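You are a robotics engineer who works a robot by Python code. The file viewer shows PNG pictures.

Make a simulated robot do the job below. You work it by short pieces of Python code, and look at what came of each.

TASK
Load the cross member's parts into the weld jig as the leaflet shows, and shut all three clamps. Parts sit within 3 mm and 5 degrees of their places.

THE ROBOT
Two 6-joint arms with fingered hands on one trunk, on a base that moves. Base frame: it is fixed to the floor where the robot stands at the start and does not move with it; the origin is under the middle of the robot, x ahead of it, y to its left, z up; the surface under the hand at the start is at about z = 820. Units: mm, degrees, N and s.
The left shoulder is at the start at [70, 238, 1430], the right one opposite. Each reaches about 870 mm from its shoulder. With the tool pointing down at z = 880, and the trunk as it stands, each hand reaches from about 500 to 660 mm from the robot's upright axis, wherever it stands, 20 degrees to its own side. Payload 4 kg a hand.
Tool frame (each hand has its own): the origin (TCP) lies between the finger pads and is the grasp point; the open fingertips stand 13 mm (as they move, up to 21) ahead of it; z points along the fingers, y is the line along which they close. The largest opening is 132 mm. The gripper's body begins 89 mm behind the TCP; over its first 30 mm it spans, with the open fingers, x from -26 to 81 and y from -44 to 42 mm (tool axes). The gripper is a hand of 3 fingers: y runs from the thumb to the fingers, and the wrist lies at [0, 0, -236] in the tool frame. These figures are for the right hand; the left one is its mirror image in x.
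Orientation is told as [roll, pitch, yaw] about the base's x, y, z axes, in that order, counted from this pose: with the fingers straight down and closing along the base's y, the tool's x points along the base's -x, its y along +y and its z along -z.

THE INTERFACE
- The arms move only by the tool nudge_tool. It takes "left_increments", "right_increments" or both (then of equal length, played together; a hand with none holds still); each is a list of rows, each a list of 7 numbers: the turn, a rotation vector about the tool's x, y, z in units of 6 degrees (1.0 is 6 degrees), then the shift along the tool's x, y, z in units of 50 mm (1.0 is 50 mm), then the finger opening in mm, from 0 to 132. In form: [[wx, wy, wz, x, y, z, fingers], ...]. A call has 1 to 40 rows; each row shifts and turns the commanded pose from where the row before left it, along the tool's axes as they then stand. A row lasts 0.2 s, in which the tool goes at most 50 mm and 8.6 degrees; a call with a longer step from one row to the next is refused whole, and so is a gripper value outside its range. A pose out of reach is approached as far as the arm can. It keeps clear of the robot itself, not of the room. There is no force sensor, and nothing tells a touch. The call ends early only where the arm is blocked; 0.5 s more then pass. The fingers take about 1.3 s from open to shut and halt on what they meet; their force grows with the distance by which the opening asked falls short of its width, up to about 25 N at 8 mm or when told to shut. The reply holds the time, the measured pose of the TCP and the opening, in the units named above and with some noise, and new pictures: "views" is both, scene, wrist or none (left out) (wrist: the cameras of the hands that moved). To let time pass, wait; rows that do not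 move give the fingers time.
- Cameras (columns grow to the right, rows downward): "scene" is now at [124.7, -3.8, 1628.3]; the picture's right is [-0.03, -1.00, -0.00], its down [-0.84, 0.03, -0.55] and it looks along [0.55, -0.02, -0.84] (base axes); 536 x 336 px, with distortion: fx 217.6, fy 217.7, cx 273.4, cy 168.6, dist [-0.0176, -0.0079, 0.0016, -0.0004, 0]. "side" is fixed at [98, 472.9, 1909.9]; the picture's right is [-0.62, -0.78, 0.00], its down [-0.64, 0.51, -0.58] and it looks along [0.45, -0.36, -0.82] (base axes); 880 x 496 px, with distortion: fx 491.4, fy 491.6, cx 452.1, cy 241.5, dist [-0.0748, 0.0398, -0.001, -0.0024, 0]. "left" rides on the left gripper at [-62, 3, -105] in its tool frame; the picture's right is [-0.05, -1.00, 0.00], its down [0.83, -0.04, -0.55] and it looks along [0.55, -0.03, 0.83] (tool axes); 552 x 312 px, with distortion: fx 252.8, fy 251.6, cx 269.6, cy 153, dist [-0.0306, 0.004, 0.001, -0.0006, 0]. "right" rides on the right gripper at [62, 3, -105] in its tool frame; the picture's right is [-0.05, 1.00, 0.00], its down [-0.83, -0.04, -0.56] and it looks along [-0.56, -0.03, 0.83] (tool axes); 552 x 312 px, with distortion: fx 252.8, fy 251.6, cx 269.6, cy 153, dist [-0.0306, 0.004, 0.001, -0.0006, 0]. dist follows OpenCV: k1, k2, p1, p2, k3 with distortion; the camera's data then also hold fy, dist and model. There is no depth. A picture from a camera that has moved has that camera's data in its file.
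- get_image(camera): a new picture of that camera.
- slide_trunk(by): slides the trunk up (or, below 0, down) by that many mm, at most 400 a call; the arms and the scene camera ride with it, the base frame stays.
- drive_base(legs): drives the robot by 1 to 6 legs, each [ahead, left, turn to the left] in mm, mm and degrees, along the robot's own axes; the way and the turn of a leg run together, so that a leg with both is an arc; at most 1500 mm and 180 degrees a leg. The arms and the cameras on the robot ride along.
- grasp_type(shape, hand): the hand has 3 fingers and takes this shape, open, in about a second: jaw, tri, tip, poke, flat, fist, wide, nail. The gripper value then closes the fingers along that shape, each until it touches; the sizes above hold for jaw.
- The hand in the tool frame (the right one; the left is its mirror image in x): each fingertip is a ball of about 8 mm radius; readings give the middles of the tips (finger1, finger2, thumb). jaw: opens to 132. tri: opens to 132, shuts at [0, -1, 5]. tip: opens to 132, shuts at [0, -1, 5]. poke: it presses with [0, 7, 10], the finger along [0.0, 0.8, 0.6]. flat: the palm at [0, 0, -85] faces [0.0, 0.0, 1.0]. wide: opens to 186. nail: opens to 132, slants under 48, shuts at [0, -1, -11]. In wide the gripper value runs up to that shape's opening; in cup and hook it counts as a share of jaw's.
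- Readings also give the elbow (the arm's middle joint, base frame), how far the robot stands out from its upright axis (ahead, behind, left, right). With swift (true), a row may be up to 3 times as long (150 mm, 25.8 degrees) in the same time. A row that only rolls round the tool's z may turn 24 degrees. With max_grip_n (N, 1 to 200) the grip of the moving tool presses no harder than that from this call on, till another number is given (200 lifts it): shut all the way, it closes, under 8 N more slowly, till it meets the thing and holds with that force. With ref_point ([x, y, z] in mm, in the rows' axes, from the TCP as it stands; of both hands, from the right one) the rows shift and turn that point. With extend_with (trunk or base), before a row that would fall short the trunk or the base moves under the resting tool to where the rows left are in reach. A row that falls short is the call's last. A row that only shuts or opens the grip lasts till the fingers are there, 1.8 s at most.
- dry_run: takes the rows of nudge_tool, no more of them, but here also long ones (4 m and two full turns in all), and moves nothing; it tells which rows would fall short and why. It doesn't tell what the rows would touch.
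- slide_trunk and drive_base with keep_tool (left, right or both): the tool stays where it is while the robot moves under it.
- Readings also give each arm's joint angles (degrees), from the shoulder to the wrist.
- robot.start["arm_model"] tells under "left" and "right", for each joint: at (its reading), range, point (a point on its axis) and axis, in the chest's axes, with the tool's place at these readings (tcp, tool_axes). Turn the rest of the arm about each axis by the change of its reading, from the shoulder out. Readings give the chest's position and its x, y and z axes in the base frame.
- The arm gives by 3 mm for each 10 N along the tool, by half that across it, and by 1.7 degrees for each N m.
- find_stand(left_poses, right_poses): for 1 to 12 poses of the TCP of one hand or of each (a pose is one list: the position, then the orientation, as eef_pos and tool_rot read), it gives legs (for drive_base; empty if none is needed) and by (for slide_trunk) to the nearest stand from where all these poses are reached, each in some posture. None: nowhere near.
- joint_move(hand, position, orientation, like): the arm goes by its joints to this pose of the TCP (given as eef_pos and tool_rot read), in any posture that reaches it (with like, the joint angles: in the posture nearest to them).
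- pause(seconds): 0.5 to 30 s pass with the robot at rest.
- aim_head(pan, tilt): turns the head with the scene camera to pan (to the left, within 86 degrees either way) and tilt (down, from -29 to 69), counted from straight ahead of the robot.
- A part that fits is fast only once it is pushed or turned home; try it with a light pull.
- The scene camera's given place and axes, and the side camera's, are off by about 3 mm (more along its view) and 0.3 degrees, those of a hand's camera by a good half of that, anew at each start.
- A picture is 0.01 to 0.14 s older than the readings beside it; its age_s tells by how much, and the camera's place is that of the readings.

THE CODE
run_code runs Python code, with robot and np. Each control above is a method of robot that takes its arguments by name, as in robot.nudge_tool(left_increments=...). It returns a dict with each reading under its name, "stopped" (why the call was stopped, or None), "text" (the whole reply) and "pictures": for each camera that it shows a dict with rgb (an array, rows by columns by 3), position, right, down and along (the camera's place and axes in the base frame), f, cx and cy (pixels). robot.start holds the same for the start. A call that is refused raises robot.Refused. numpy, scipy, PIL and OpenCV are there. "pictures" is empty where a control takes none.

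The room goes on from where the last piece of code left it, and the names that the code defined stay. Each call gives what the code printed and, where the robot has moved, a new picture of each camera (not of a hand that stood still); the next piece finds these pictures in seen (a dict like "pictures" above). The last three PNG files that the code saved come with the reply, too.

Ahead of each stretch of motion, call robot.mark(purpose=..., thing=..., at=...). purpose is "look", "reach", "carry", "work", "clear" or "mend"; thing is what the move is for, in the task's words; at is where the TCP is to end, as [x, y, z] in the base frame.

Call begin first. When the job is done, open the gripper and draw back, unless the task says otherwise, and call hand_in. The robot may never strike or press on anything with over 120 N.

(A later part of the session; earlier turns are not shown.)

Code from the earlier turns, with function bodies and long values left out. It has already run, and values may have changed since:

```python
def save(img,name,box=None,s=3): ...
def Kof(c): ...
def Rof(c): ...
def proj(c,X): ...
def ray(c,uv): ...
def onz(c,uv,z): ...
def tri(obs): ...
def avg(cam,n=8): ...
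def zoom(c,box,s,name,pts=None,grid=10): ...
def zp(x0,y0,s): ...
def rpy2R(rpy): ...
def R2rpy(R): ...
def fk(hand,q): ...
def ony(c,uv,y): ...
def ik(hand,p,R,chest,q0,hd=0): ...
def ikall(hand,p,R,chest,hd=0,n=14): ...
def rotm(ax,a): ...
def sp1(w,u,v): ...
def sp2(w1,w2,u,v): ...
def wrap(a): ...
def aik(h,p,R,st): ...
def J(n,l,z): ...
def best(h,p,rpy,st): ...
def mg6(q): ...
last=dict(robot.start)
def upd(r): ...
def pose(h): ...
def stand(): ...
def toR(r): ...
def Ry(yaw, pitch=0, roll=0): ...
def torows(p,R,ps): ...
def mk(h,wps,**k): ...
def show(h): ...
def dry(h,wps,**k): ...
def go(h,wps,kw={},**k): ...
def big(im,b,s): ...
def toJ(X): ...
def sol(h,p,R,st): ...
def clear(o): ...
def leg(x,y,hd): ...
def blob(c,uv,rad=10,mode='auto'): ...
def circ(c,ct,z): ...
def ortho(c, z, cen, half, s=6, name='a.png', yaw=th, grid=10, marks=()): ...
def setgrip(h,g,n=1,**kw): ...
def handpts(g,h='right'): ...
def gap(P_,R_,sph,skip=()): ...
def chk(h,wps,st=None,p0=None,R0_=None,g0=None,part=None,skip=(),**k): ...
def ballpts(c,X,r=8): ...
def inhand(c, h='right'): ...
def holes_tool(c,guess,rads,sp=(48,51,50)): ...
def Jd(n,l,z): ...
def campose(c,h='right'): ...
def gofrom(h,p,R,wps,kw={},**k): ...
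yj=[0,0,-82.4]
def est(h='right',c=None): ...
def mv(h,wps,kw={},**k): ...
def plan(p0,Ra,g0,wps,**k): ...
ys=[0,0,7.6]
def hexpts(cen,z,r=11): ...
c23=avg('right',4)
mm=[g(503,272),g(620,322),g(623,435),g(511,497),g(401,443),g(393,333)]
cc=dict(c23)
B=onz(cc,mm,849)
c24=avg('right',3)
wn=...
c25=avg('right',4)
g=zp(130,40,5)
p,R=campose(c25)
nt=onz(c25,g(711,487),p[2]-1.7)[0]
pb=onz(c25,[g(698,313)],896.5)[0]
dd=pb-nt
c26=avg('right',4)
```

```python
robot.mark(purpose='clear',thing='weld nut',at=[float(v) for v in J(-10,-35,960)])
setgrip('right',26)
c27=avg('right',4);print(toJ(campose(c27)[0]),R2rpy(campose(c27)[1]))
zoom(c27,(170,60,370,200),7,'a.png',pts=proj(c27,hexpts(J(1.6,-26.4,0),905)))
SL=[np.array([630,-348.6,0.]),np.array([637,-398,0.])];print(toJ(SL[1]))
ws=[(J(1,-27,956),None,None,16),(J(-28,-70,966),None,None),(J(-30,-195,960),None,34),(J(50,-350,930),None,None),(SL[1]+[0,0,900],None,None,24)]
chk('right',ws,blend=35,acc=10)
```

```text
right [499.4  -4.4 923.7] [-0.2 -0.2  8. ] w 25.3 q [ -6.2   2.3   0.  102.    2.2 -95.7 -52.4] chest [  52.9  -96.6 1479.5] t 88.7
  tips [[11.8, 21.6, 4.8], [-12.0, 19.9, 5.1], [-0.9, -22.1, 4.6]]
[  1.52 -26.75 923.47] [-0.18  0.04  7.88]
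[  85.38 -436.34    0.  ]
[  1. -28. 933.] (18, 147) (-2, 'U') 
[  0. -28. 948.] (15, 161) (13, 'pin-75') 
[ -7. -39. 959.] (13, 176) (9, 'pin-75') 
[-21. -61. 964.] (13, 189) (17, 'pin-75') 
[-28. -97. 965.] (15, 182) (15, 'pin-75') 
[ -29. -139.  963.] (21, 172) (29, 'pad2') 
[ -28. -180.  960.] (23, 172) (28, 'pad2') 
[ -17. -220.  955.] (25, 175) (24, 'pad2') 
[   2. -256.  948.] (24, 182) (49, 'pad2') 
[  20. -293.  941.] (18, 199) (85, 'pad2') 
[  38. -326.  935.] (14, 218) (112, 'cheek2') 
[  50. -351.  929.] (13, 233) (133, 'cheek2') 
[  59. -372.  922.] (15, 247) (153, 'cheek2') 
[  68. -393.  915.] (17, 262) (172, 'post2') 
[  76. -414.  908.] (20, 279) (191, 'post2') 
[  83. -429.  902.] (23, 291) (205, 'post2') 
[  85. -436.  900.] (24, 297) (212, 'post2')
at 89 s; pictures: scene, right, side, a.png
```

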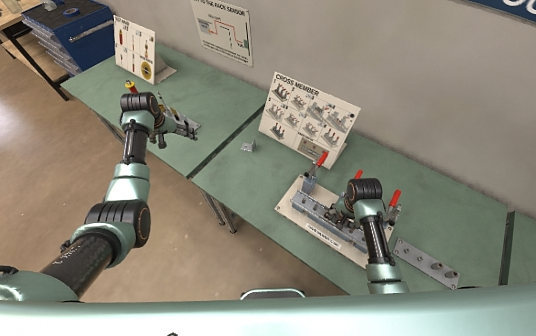

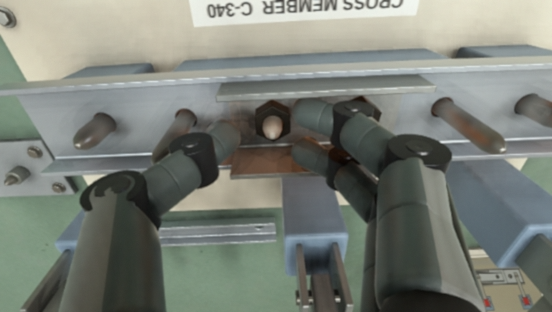

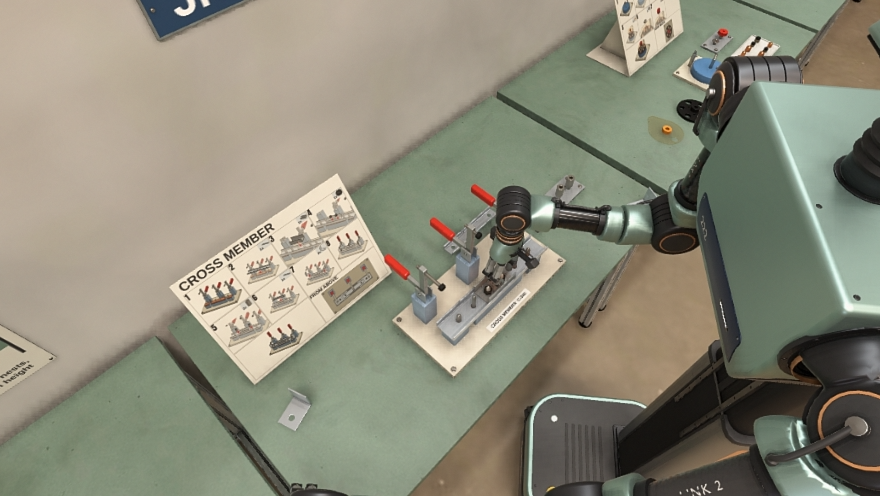

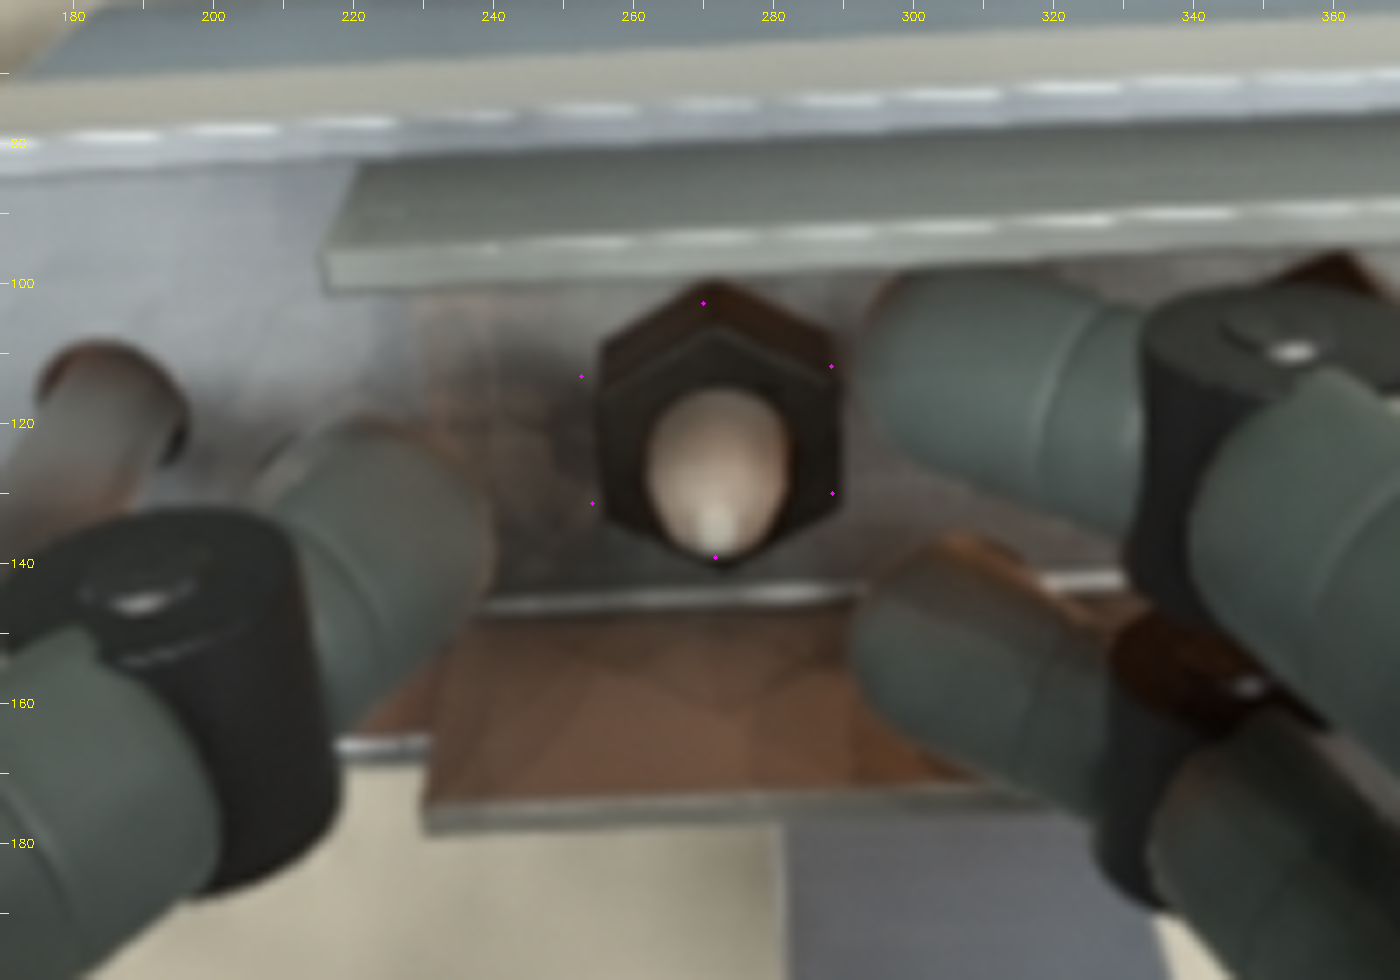

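```python
robot.mark(purpose='reach',thing='spacer sleeve',at=[637,-398,866])
ws=[(J(1.3,-27,960),None,None,16),(J(-28,-70,968),None,None),(J(-30,-195,960),None,34),(J(60,-350,925),None,None),(SL[1]+[0,0,896],None,None,24)]
mv('right',ws,blend=30,acc=10)
c28=avg('right',4);print(campose(c28)[0],R2rpy(campose(c28)[1]))
zoom(c28,(200,50,400,180),7,'a.png',pts=proj(c28,[SL[1]+[0,0,870.5],SL[0]+[0,0,870.5]]))
```

```text
right [ 634.3 -397.1  892.3] [0.3 0.2 7.5] w 33.5 q [-41.7  65.5   0.   76.2  78.6 -43.9 -70.9] chest [  54.2  -98.5 1480. ] t 93.3
  rows 18 J [  82.83 -435.09  892.3 ] aim [  85.38 -436.34  896.  ]
[ 635.32 -396.76  892.12] [0.33 0.15 7.37]
at 93 s; pictures: scene, right, side, a.png
```

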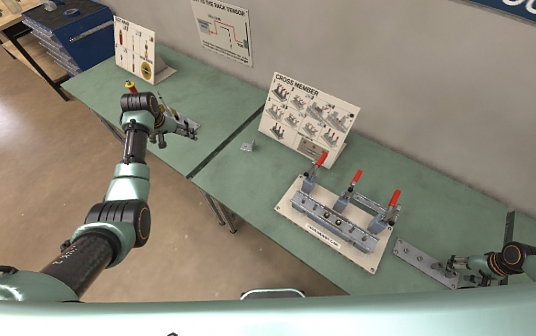

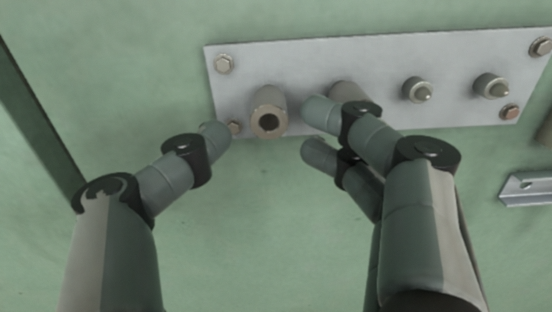

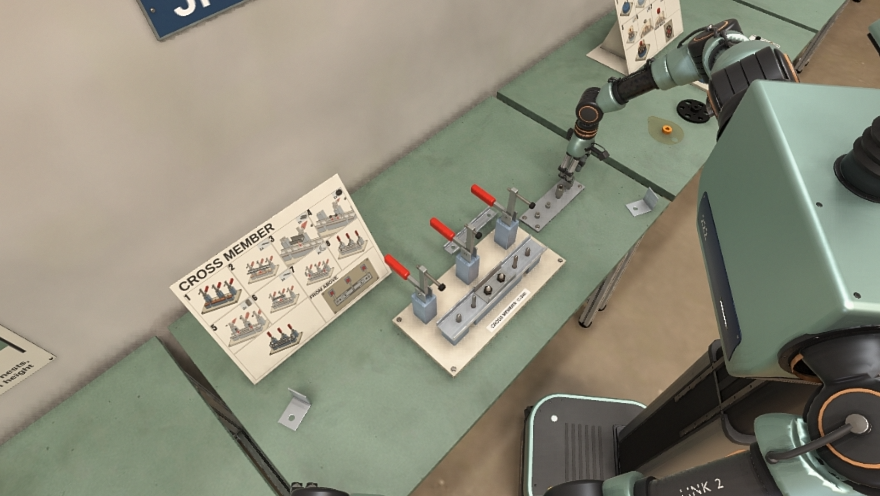

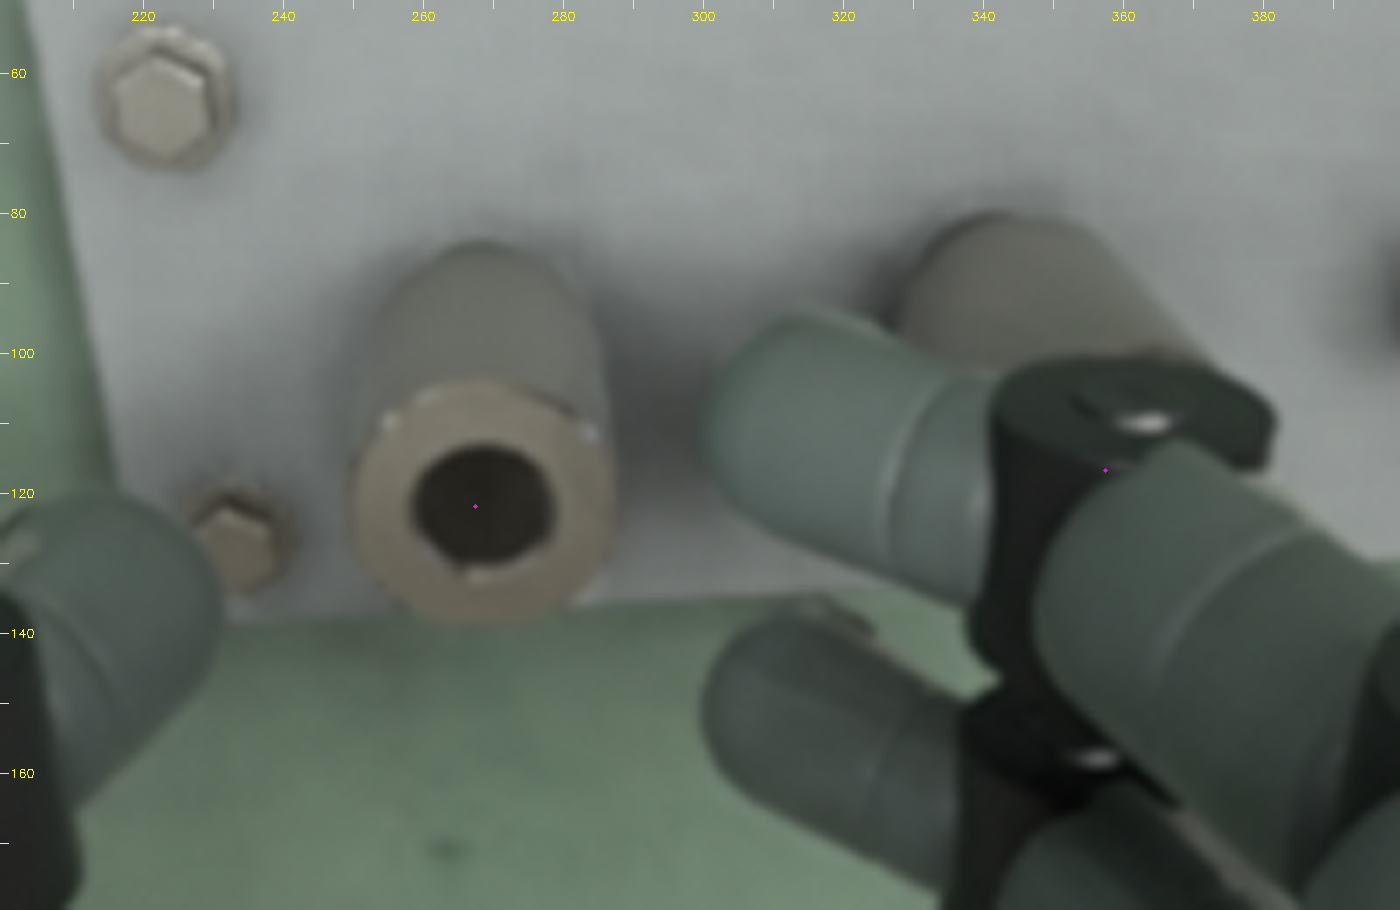

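```python
g=zp(200,50,7)
p,R=campose(c28)
st_,dia=circ(c28,blob(c28,g(484,506),13),870.5);print(st_,dia,(st_-p)@R)
for z in(834,837,840): print(z,(onz(c28,g(484,241),z)[0]-st_)@R)
gofrom('right',p,R,[(st_-1.0*R[:,1]+[0,0,-4.5],[0,0,7.6],None)],v=16,acc=6)
setgrip('right',0,max_grip_n=12)
c29=avg('right',3);print(campose(c29)[0])
zoom(c29,(200,70,360,190),7,'a.png')
```

```text
[ 637.08 -397.38  870.5 ] 10.890875011073645 [-1.73 -0.96 21.61]
834 [ 9.62  0.44 36.53]
837 [10.61  0.5  33.53]
840 [11.6   0.57 30.53]
right [ 636.3 -399.4  865.5] [-0.1 -0.1  7.9] w 33.5 q [-33.5  58.    0.   69.7  72.3 -47.7 -76.2] chest [  54.1  -98.4 1480. ] t 94.4
  rows 4 J [  84.5  -437.63  865.5 ] aim [  85.54 -436.73  865.99]
right [ 636.2 -399.4  865.5] [-0.1 -0.1  7.9] w 14.6 q [-33.6  58.    0.   69.8  72.3 -47.7 -76. ] chest [  54.2  -98.3 1480. ] t 95.9
  tips [[12.1, 16.1, 5.1], [-12.6, 14.1, 4.4], [-0.8, -14.8, 4.1]]
[ 638.47 -399.94  867.38]
at 96 s; pictures: scene, right, side, a.png
```

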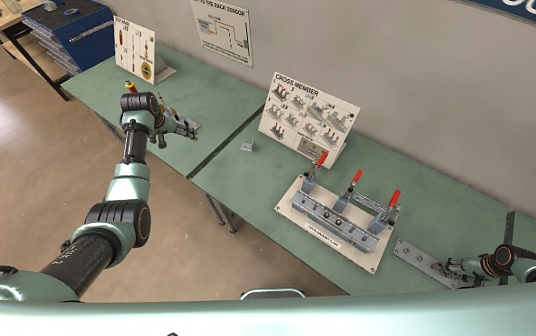

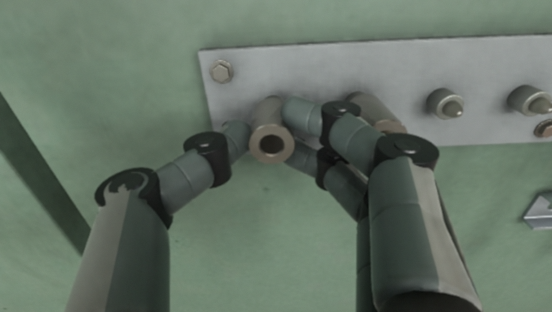

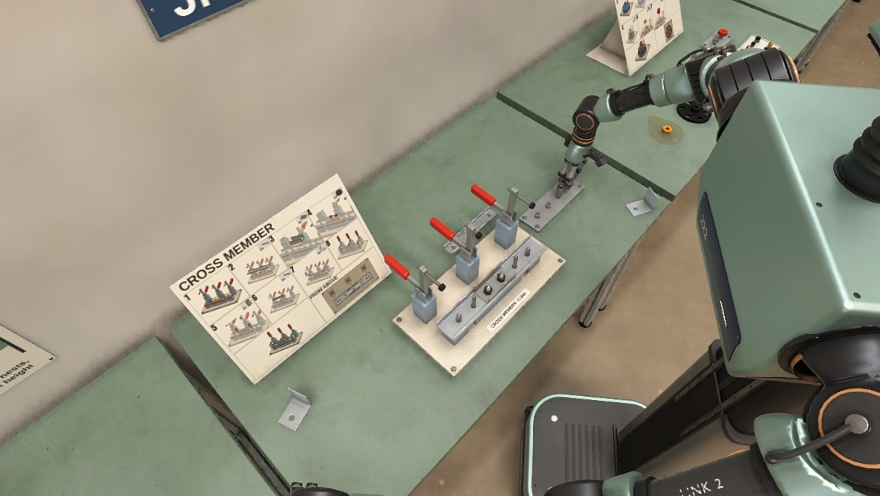

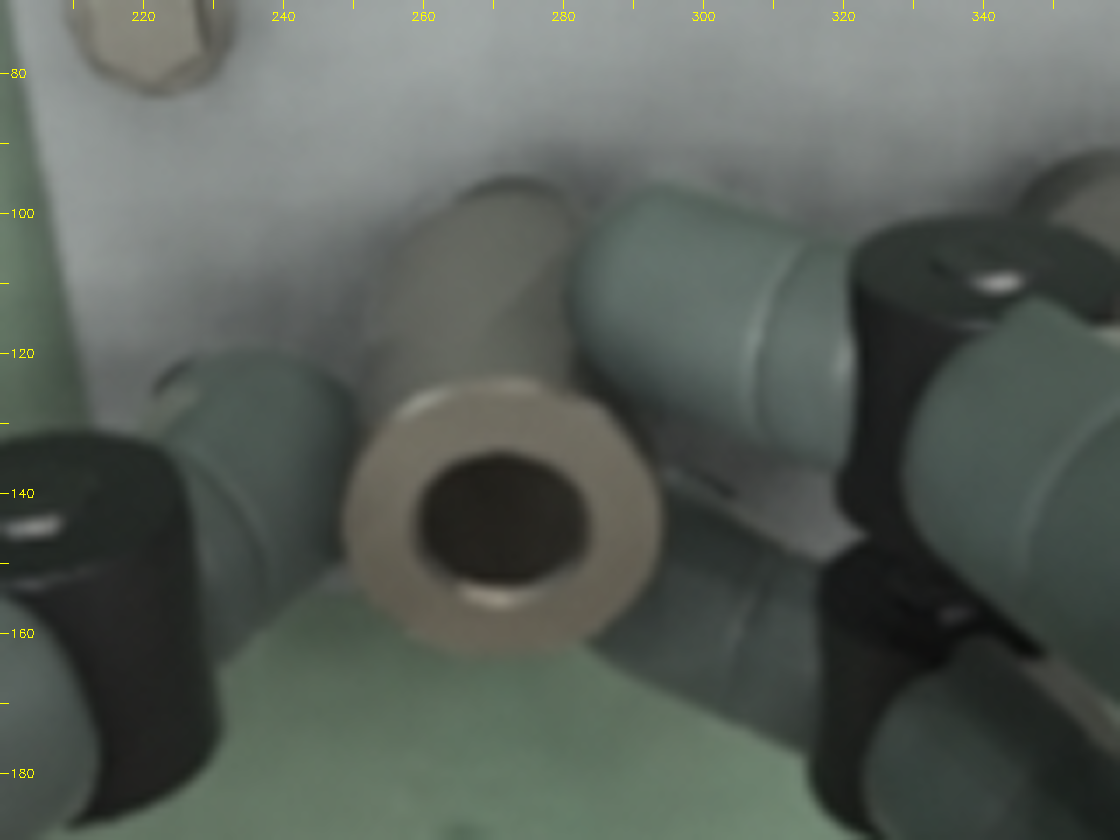

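```python
robot.mark(purpose='carry',thing='spacer sleeve',at=[float(v) for v in J(1,73,922)])
p,R=est('right',c29)
slp=np.array([(0,1,z,11) for z in(0,8,17)],float)
wn=[(p+[0,0,20],None,None,7),(p+[0,0,45],None,None,18),(J(45,-320,930),ys,None),(J(-30,-200,962),ys,None),(J(-32,-100,972),None,None),(J(-25,50,980),None,None),(J(1,72.5,979),None,None,14)]
chk('right',wn,g0=15,part=slp,blend=35,v=40,acc=8)
```

```text
[  85. -438.  872.] (32, 292) (216, 'post2') (256, 'post2')
[  85. -438.  879.] (31, 294) (216, 'post2') (256, 'post2')
[  85. -438.  885.] (29, 295) (216, 'post2') (256, 'post2')
[  85. -438.  895.] (26, 298) (217, 'post2') (256, 'post2')
[  84. -434.  910.] (20, 299) (215, 'post2') (252, 'post2')
[  77. -414.  915.] (17, 282) (196, 'post2') (232, 'post2')
[  68. -386.  920.] (16, 258) (170, 'post2') (204, 'post2')
[  56. -351.  925.] (18, 231) (137, 'cheek2') (170, 'post2')
[  41. -316.  932.] (20, 208) (104, 'cheek2') (135, 'chan')
[  22. -283.  940.] (23, 191) (78, 'pad2') (102, 'chan')
[   2. -251.  949.] (26, 180) (46, 'pad2') (72, 'chan')
[ -18. -218.  957.] (25, 176) (25, 'pad2') (46, 'chan')
[ -29. -181.  964.] (22, 175) (28, 'pad2') (30, 'chan')
[ -31. -142.  968.] (21, 177) (33, 'pad2') (32, 'pin-125')
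[ -31. -104.  971.] (15, 187) (23, 'pin-75') (27, 'pin-75')
[-30. -65. 974.] (11, 199) (30, 'pin-75') (20, 'pin-75')
[-29. -26. 976.] (10, 198) (40, 'pin-75') (27, 'U')
[-27.   7. 978.] (10, 197) (44, 'U') (29, 'U')
[-26.  32. 979.] (11, 200) (34, 'pin75') (30, 'U')
[-22.  49. 980.] (9, 203) (28, 'pin75') (24, 'pin75')
[-14.  60. 980.] (9, 202) (27, 'pin75') (15, 'pin75')
[ -4.  68. 979.] (10, 199) (26, 'pad0') (11, 'pin75')
[  1.  72. 979.] (10, 196) (20, 'pad0') (11, 'pin75')
at 96 s; pictures: none, as the robot has not moved
```

```python
gofrom('right',p,R,wn,blend=35,v=40,acc=8)
c30=avg('right',4);print(toJ(campose(c30)[0]),R2rpy(campose(c30)[1]))
PT2=np.array([J(1.8,l_-1.6,z) for l_,z in((125,919),(75,940),(24,919),(-24,919),(-75,940),(-125,919),(125,893.5),(75,893.5),(-75,893.5),(-125,893.5))])
zoom(c30,(130,30,430,210),5,'a.png',pts=proj(c30,PT2))
```

```text
right [463.7  34.9 977.2] [0.2 0.  7.3] w 13.1 q [  -5.2   -9.5    0.   110.2   -9.7 -104.5  -55.8] chest [  52.1  -96.3 1479.2] t 100.9
  rows 23 J [-29.14  15.68 977.2 ] aim [  1.   72.5 979. ]
[-28.13  16.1  978.71] [ 0.12 -0.11  7.31]
at 101 s; pictures: scene, right, side, a.png
```

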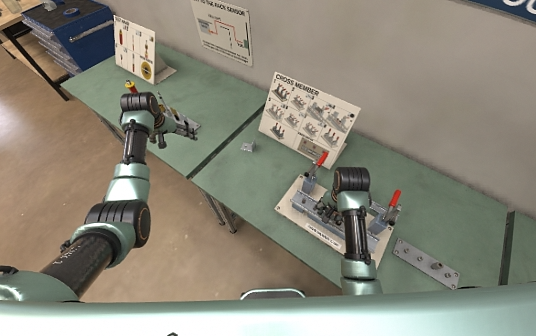

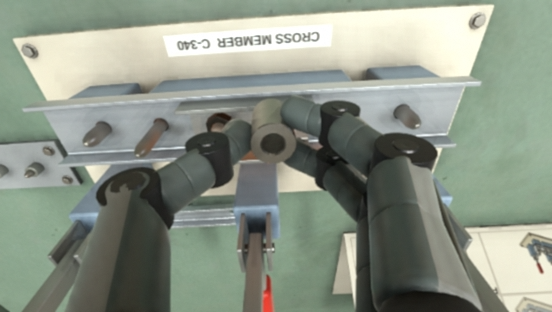

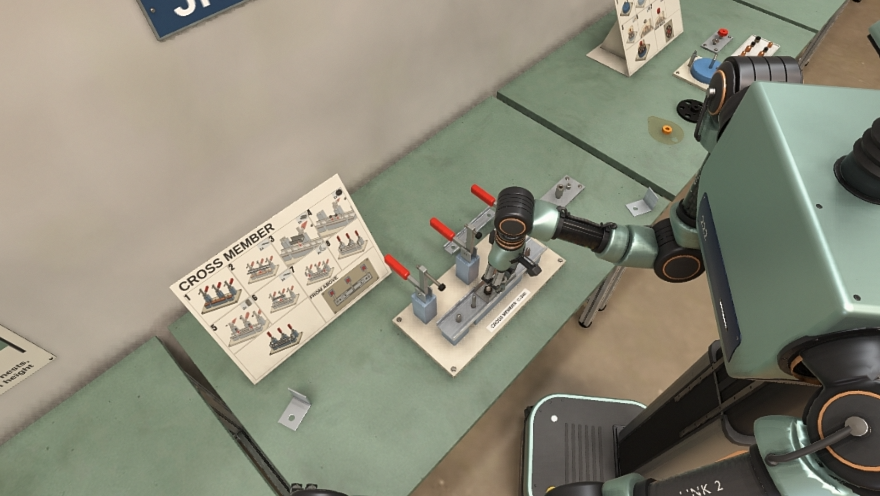

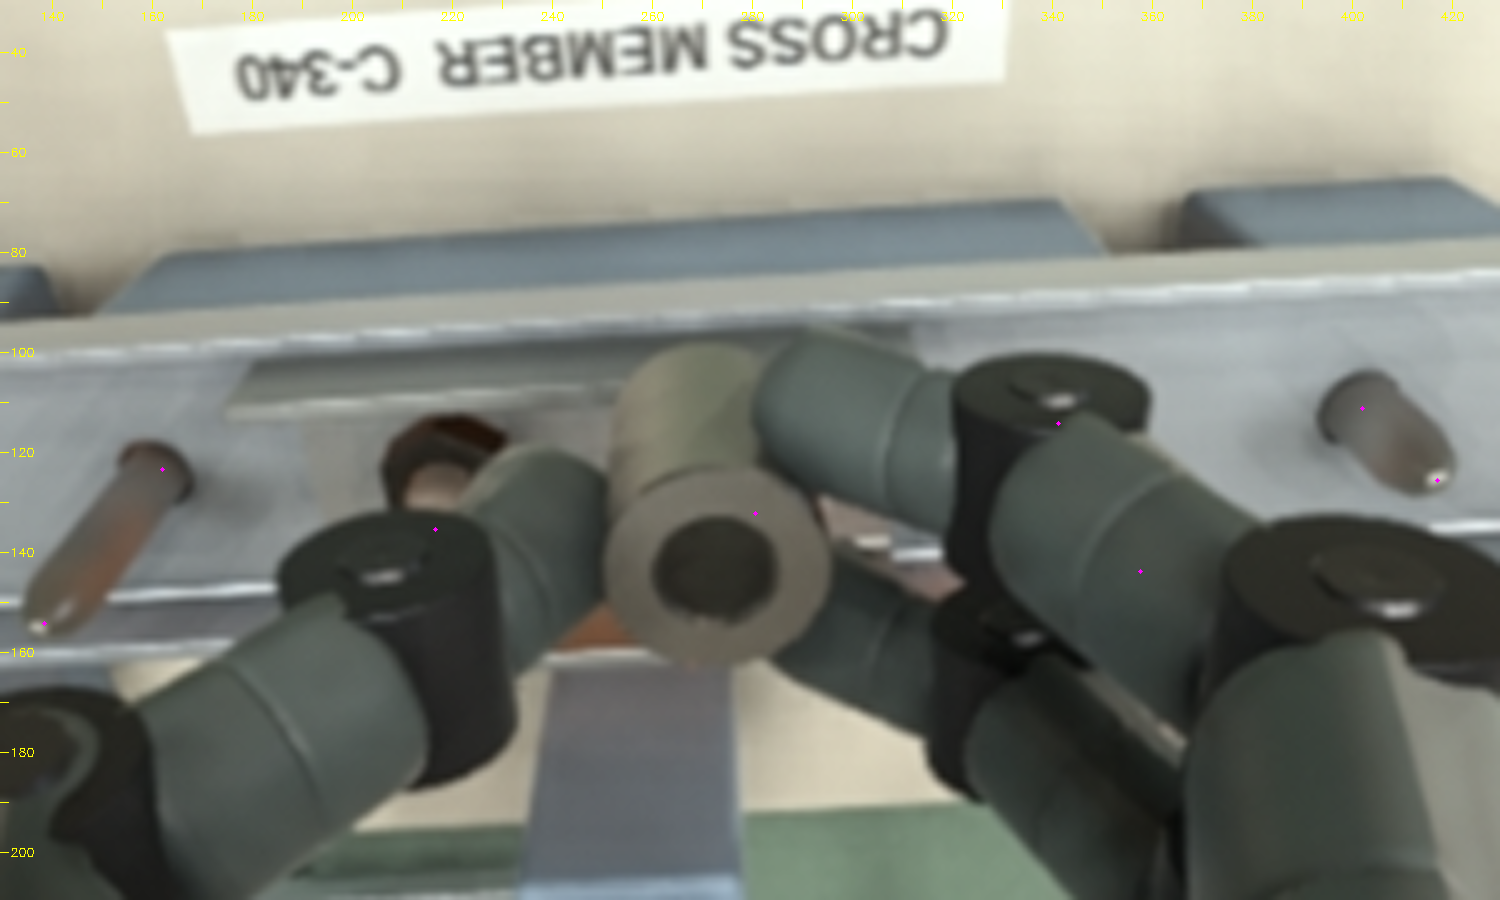

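```python
print(last['text'][:900])
p,R=est('right',c30)
for wps in ([(J(0,40,977),ys,None),(J(1,72.5,976),None,None)],[(J(0,40,977),ys,None),(J(1,72.5,976),None,None),(J(1,72.5,921),None,None)]):
    rows=torows(p,R,plan(p,R,0,wps,v=14,acc=8));print(len(rows),robot.dry_run(right_increments=rows)['text'])
```

```text
clock: 100.9
left_eef_pos: [278.2, 625.5, 1060.9]
left_tool_rot: [0.2, 19.9, -126.6]
left_width: 131.8
left_shape: jaw
left_fingertips: [[-12.4, 74.4, 5.2], [11.9, 74.6, 4.3], [-0.1, -74.7, 4.2]]
left_joint angles: [35.9, 12.4, 0.0, 66.4, 9.3, -82.7, -86.6]
left_elbow: [30.9, 315.3, 1244.1]
right_eef_pos: [463.7, 34.9, 977.2]
right_tool_rot: [0.2, 0.0, 7.3]
right_width: 13.1
right_shape: jaw
right_fingertips: [[12.2, 14.6, 5.3], [-12.5, 14.5, 5.0], [-0.4, -14.2, 3.9]]
right_joint angles: [-5.2, -9.5, 0.0, 110.2, -9.7, -104.5, -55.8]
right_elbow: [232.8, -177.5, 1162.1]
right hand out of reach, approached as far as the arm can: row 19 (row 19: the arm would meet the robot's body; short by 15.0 mm and 0.0 degrees)
right joints allow a turn about the tool's z of: [220.0, -110.0]
trunk travel left (down, up): [-926.0, 14.0]
robot x, y, heading: [54.3, -98.7, 44.9]
stands out: [707.0, 262.0, 
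6 right hand would fall short: row 4, 5, 6 (row 4: the arm would meet the robot's body; short by 5.0 mm and 0.0 degrees; no clear posture reaches the last pose from here; it does with the base 71.0 mm ahead and 71.0 to the left; it does with the tool turned by [-2.0, 15.0, 0.0] degrees about the base axes; with extend_with the robot looks for a place from which the rows are in reach)
right fingertips at the last pose, as now bent (base frame): [[472.0, 110.0, 971.0], [496.0, 112.0, 971.0], [488.0, 83.0, 972.0]]
10 right hand would fall short: row 5, 6 (row 5: the arm would meet the robot's body; short by 13.0 mm and 0.0 degrees; no clear posture reaches the last pose from here; it does with the base 71.0 mm ahead and 71.0 to the left; it does with the tool turned by [-2.0, 15.0, 0.0] degrees about the base axes; with extend_with the robot looks for a place from which the rows are in reach)
right fingertips at the last pose, as now bent (base frame): [[473.0, 110.0, 916.0], [497.0, 112.0, 916.0], [489.0, 83.0, 917.0]]
at 101 s; pictures: scene, side
```

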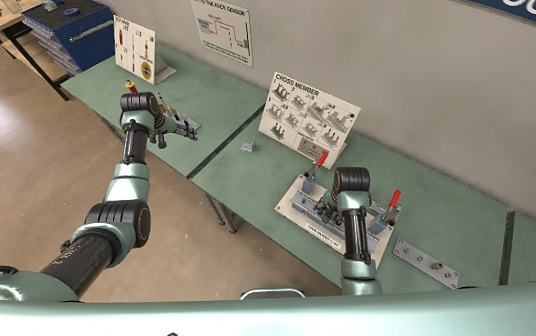

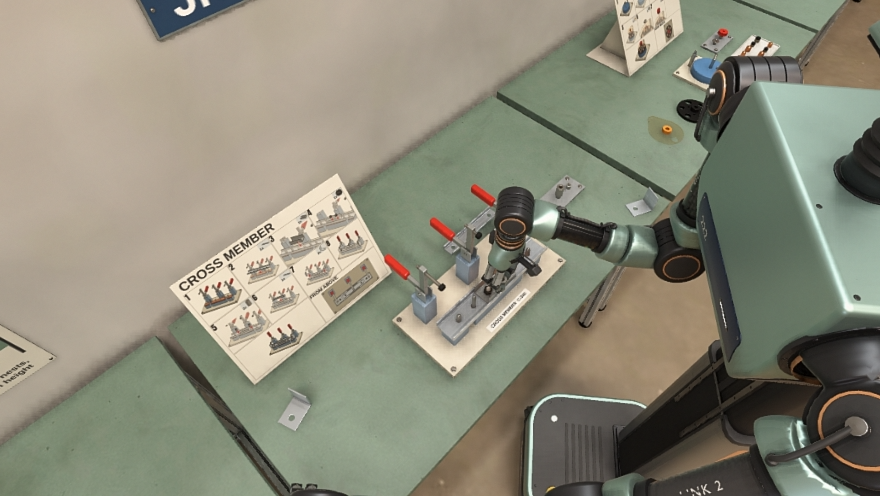

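```python
def mg6(q): return min(115-abs(q[5]),(q[1]+9)*2,147-q[1],q[0]+66,144-q[3],q[3]-10)
need=[('slP',J(1,73,921),ys),('slPup',J(1,73,978),ys),('sl1',(630,-348.6,866),ys),('sl1up',(630,-348.6,905),ys),('via',J(40,-300,925),ys),('via2',J(-5,-235,950),ys),('slR',J(1,-76,978),ys),('strap',J(185,-100,833),yj),('strapUp',J(185,-90,1000),yj),('stP',J(0,20,975),yj)]
res=[]
for hd in (45,50,55):
  for x in range(20,130,12):
    for y in range(-110,30,12):
        st=(x,y,hd,1480);m=[]
        for k,p_,rp in need:
            o=sol('right',p_,rp,st);m.append(-1 if o is None else min(mg6(o[0]),o[1]))
            if m[-1]<0:break
        if min(m)>0: res.append((round(min(m),1),st,np.round(m).tolist()))
res.sort(key=lambda r:-r[0])
for r_ in res[:25]: print(r_)
```

```text
(np.float64(10.9), (20, -98, 50, 1480), [17.0, 11.0, 35.0, 23.0, 16.0, 17.0, 17.0, 24.0, 20.0, 11.0])
(np.float64(10.8), (20, -110, 50, 1480), [14.0, 11.0, 36.0, 24.0, 20.0, 22.0, 16.0, 21.0, 20.0, 11.0])
(np.float64(10.5), (20, -62, 45, 1480), [12.0, 11.0, 43.0, 33.0, 24.0, 22.0, 16.0, 21.0, 19.0, 11.0])
(np.float64(10.5), (20, -86, 50, 1480), [19.0, 11.0, 34.0, 21.0, 12.0, 11.0, 19.0, 26.0, 21.0, 11.0])
(np.float64(10.5), (32, -98, 50, 1480), [14.0, 11.0, 31.0, 19.0, 13.0, 16.0, 17.0, 31.0, 20.0, 11.0])
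(np.float64(10.4), (20, -50, 45, 1480), [15.0, 10.0, 42.0, 31.0, 21.0, 17.0, 18.0, 23.0, 20.0, 11.0])
(np.float64(10.3), (32, -110, 50, 1480), [11.0, 10.0, 33.0, 21.0, 17.0, 20.0, 15.0, 29.0, 19.0, 11.0])
(np.float64(10.2), (32, -50, 45, 1480), [12.0, 10.0, 38.0, 27.0, 18.0, 15.0, 18.0, 30.0, 19.0, 10.0])
(np.float64(10.1), (20, -38, 45, 1480), [17.0, 10.0, 41.0, 30.0, 18.0, 11.0, 20.0, 25.0, 20.0, 11.0])
(np.float64(9.2), (44, -98, 50, 1480), [11.0, 9.0, 28.0, 15.0, 10.0, 14.0, 16.0, 36.0, 19.0, 10.0])
(np.float64(8.2), (32, -86, 50, 1480), [16.0, 10.0, 30.0, 17.0, 8.0, 9.0, 18.0, 33.0, 21.0, 11.0])
(np.float64(8.1), (20, -74, 45, 1480), [9.0, 8.0, 43.0, 34.0, 27.0, 26.0, 15.0, 18.0, 19.0, 11.0])
(np.float64(7.4), (32, -62, 45, 1480), [9.0, 7.0, 39.0, 29.0, 21.0, 20.0, 16.0, 28.0, 18.0, 10.0])
(np.float64(6.7), (44, -50, 45, 1480), [8.0, 7.0, 35.0, 23.0, 14.0, 13.0, 17.0, 36.0, 19.0, 10.0])
(np.float64(6.6), (44, -110, 50, 1480), [8.0, 7.0, 30.0, 17.0, 15.0, 19.0, 15.0, 34.0, 19.0, 10.0])
(np.float64(6.0), (32, -38, 45, 1480), [14.0, 10.0, 38.0, 26.0, 14.0, 6.0, 20.0, 32.0, 20.0, 11.0])
(np.float64(5.4), (20, -86, 45, 1480), [7.0, 5.0, 44.0, 35.0, 30.0, 30.0, 14.0, 14.0, 18.0, 11.0])
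(np.float64(5.2), (56, -98, 50, 1480), [7.0, 5.0, 26.0, 11.0, 7.0, 13.0, 16.0, 41.0, 19.0, 10.0])
(np.float64(4.6), (32, -74, 45, 1480), [7.0, 5.0, 40.0, 30.0, 24.0, 24.0, 14.0, 26.0, 18.0, 10.0])
(np.float64(4.2), (44, -86, 50, 1480), [13.0, 10.0, 27.0, 13.0, 4.0, 7.0, 18.0, 38.0, 20.0, 10.0])
(np.float64(3.7), (44, -62, 45, 1480), [6.0, 4.0, 36.0, 25.0, 18.0, 18.0, 15.0, 34.0, 18.0, 10.0])
(np.float64(2.9), (20, -98, 45, 1480), [5.0, 3.0, 45.0, 37.0, 33.0, 33.0, 13.0, 8.0, 18.0, 11.0])
(np.float64(2.7), (56, -50, 45, 1480), [5.0, 3.0, 32.0, 19.0, 11.0, 11.0, 17.0, 40.0, 18.0, 10.0])
(np.float64(2.7), (56, -110, 50, 1480), [5.0, 3.0, 27.0, 14.0, 12.0, 18.0, 14.0, 39.0, 18.0, 10.0])
(np.float64(1.9), (32, -86, 45, 1480), [4.0, 2.0, 41.0, 32.0, 27.0, 28.0, 13.0, 24.0, 18.0, 10.0])
at 101 s; pictures: none, as the robot has not moved
```

```python
lg=leg(23,-49,44.9);print(lg)
r=upd(robot.drive_base(legs=[lg]));print(last['robot x, y, heading']);show('right')
c31=avg('right',3);p,R=est('right',c31);print(toJ(p))
wps=[(J(1,72.5,977),ys,None)]
rows=torows(p,R,plan(p,R,0,wps+[(J(1,72.5,921),None,None)],v=14,acc=8));t=robot.dry_run(right_increments=rows)['text'];print(t)
if t.startswith('every'):
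    gofrom('right',p,R,wps,v=22,acc=8)
    c32=avg('right',4);print(toJ(campose(c32)[0]),R2rpy(campose(c32)[1]))
    zoom(c32,(130,30,430,210),5,'a.png',pts=proj(c32,PT2))
    zoom(c31,(130,30,430,260),4,'b.png',pts=proj(c31,PT2))
```

```text
[12.910780141952698, 57.29827009715181, 0.0]
[18.6, -47.7, 45.1]
right [430.3  89.4 977.6] [-0.2 -0.2  7.5] w 13.1 q [  -4.9   -9.7    0.   110.1  -10.1 -104.5  -55.9] chest [  18.9  -41.9 1480.8] t 102.5
[-54.48  74.31 977.88]
every row is in reach
right fingertips at the last pose, as now bent (base frame): [[474.0, 105.0, 916.0], [498.0, 107.0, 916.0], [490.0, 78.0, 917.0]]
right [489.2  91.  976.4] [ 0.1 -0.1  7.4] w 13.1 q [   2.8   -1.1    0.   102.2   -1.2 -104.8  -52.7] chest [  21.1  -45.9 1480.7] t 103.8
  rows 5 J [  3.56  67.92 976.4 ] aim [  1.   72.5 977. ]
[  3.24  66.81 976.94] [ 0.04 -0.04  7.46]
at 104 s; pictures: scene, right, left, side, a.png, b.png
```

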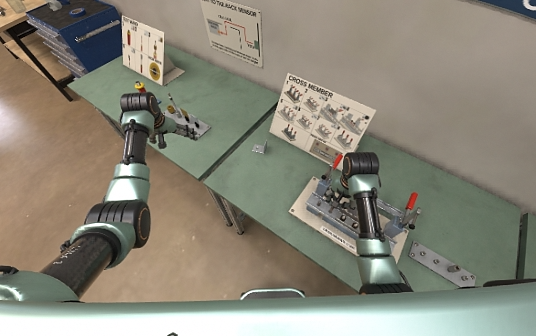

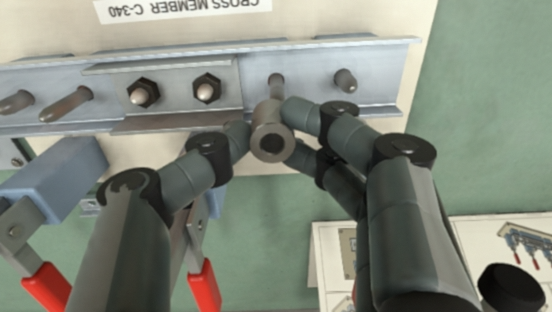

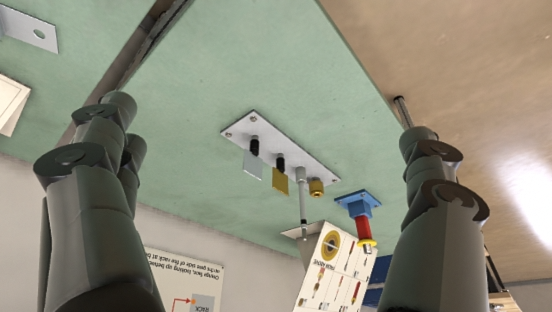

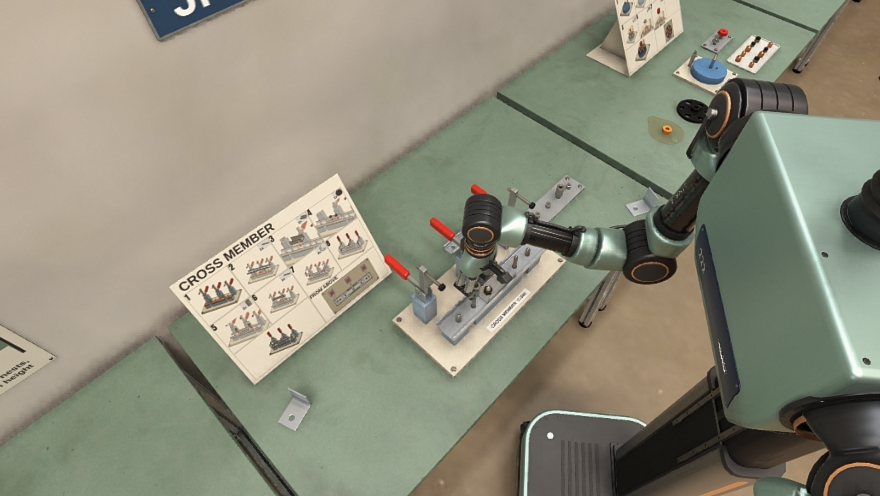

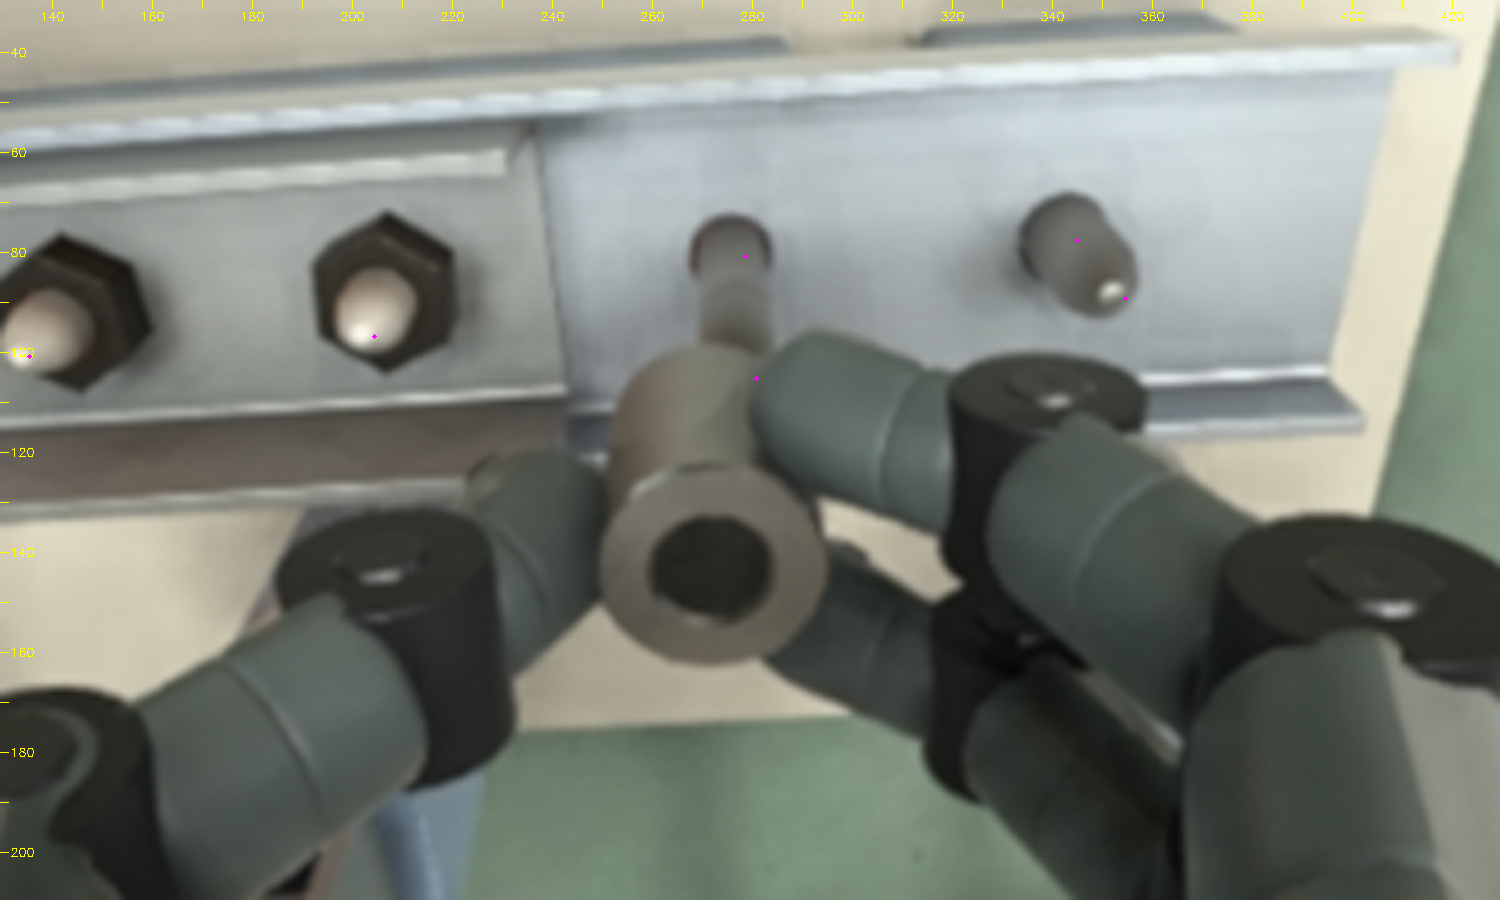

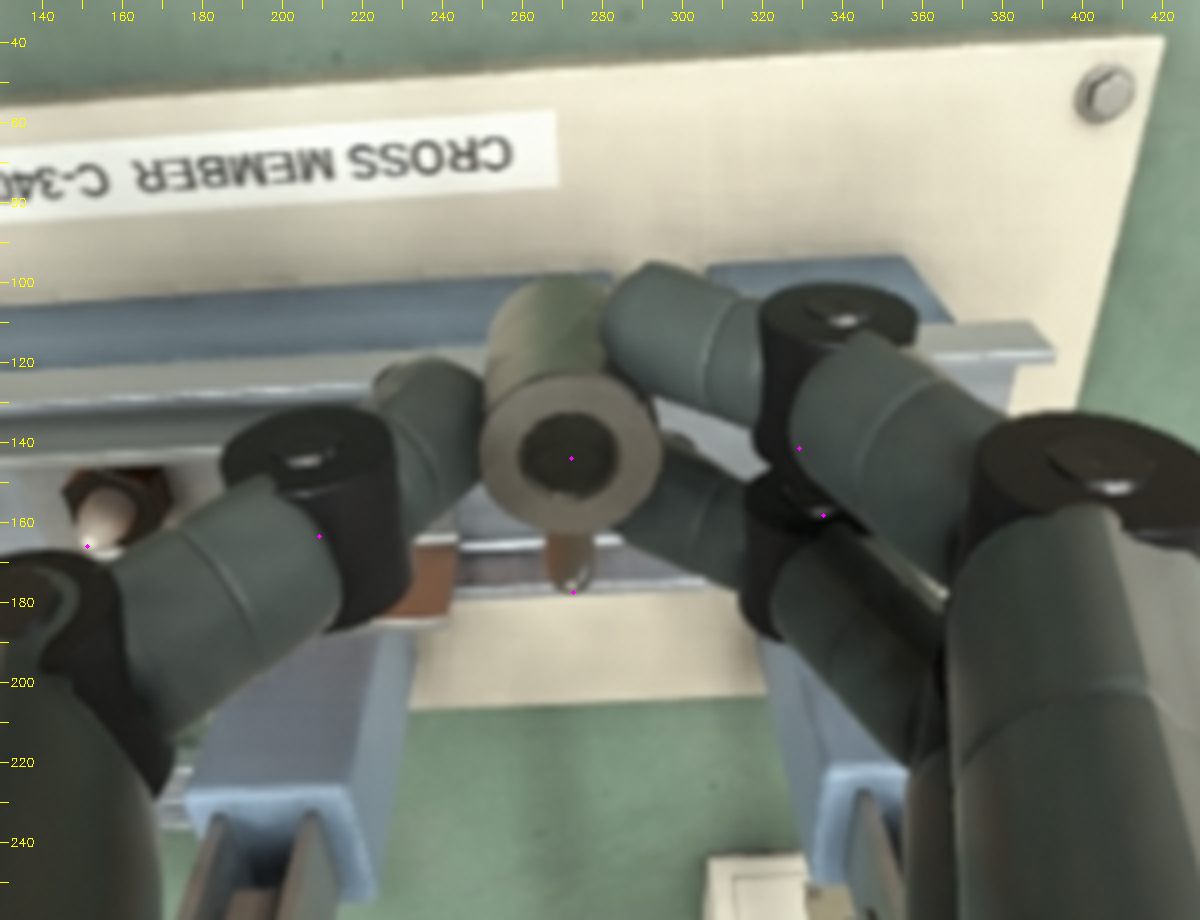

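```python
g=zp(130,30,5)
p,R=campose(c32)
def sleeve(c,top,rim,near):
    q=inhand(c);zs=np.arange(-15,10,.1);w=[np.linalg.norm(np.diff(onz(q,rim,z),axis=0)) for z in zs];zt=np.interp(21.9,w,zs)
    T_=onz(q,top,zt)[0];Bn=onz(q,near,zt+32)[0]-[11,0,0];return T_,Bn
T_,B_=sleeve(c32,g(713,565),[g(599,566),g(828,562)],g(706,344));print(T_,B_)
pb=onz(c32,[g(731,257)],893.5)[0];ps=onz(c32,[g(736,335)],925)[0];print(toJ(pb),toJ(ps),toJ(onz(c32,[g(1112,292),g(363,335)],919)),toJ(p+R@B_))
print(sleeve(c29,zp(200,70,7)(502,520),[zp(200,70,7)(341,520),zp(200,70,7)(663,518)],zp(200,70,7)(500,192)))
```

```text
[-0.99  0.89 -1.72] [-2.22  0.79 30.28]
[  1.75  71.25 893.5 ] [  1.99  71.25 925.  ] [[  0.81 121.46 919.  ]
 [  1.53  20.93 919.  ]] [  5.48  67.62 946.67]
(array([-1.21,  0.45, -2.52]), array([-1.1 ,  0.97, 29.48]))
at 104 s; pictures: none, as the robot has not moved
```

```python
dd=Jd(-3.5,3.7,0)
gofrom('right',p,R,[(p+dd+[0,0,-3],ys,None,5),(p+dd+[0,0,-20],None,None,5),(p+dd+[0,0,-51],None,None,8)],acc=4,blend=2)
c33=avg('right',4);print(toJ(campose(c33)[0]),R2rpy(campose(c33)[1]))
zoom(c33,(170,60,370,200),7,'a.png')
```

```text
right [485.2  95.3 925.5] [ 0.1 -0.2  7.4] w 13.3 q [  2.   -1.8   0.   93.8  -1.9 -95.5 -52.5] chest [  21.6  -46.  1480.7] t 106.1
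  rows 9 J [  0.16  72.71 925.5 ] aim [ -0.26  70.51 925.94]
[  0.58  71.13 925.64] [-0.02 -0.13  7.29]
at 106 s; pictures: scene, right, side, a.png
```

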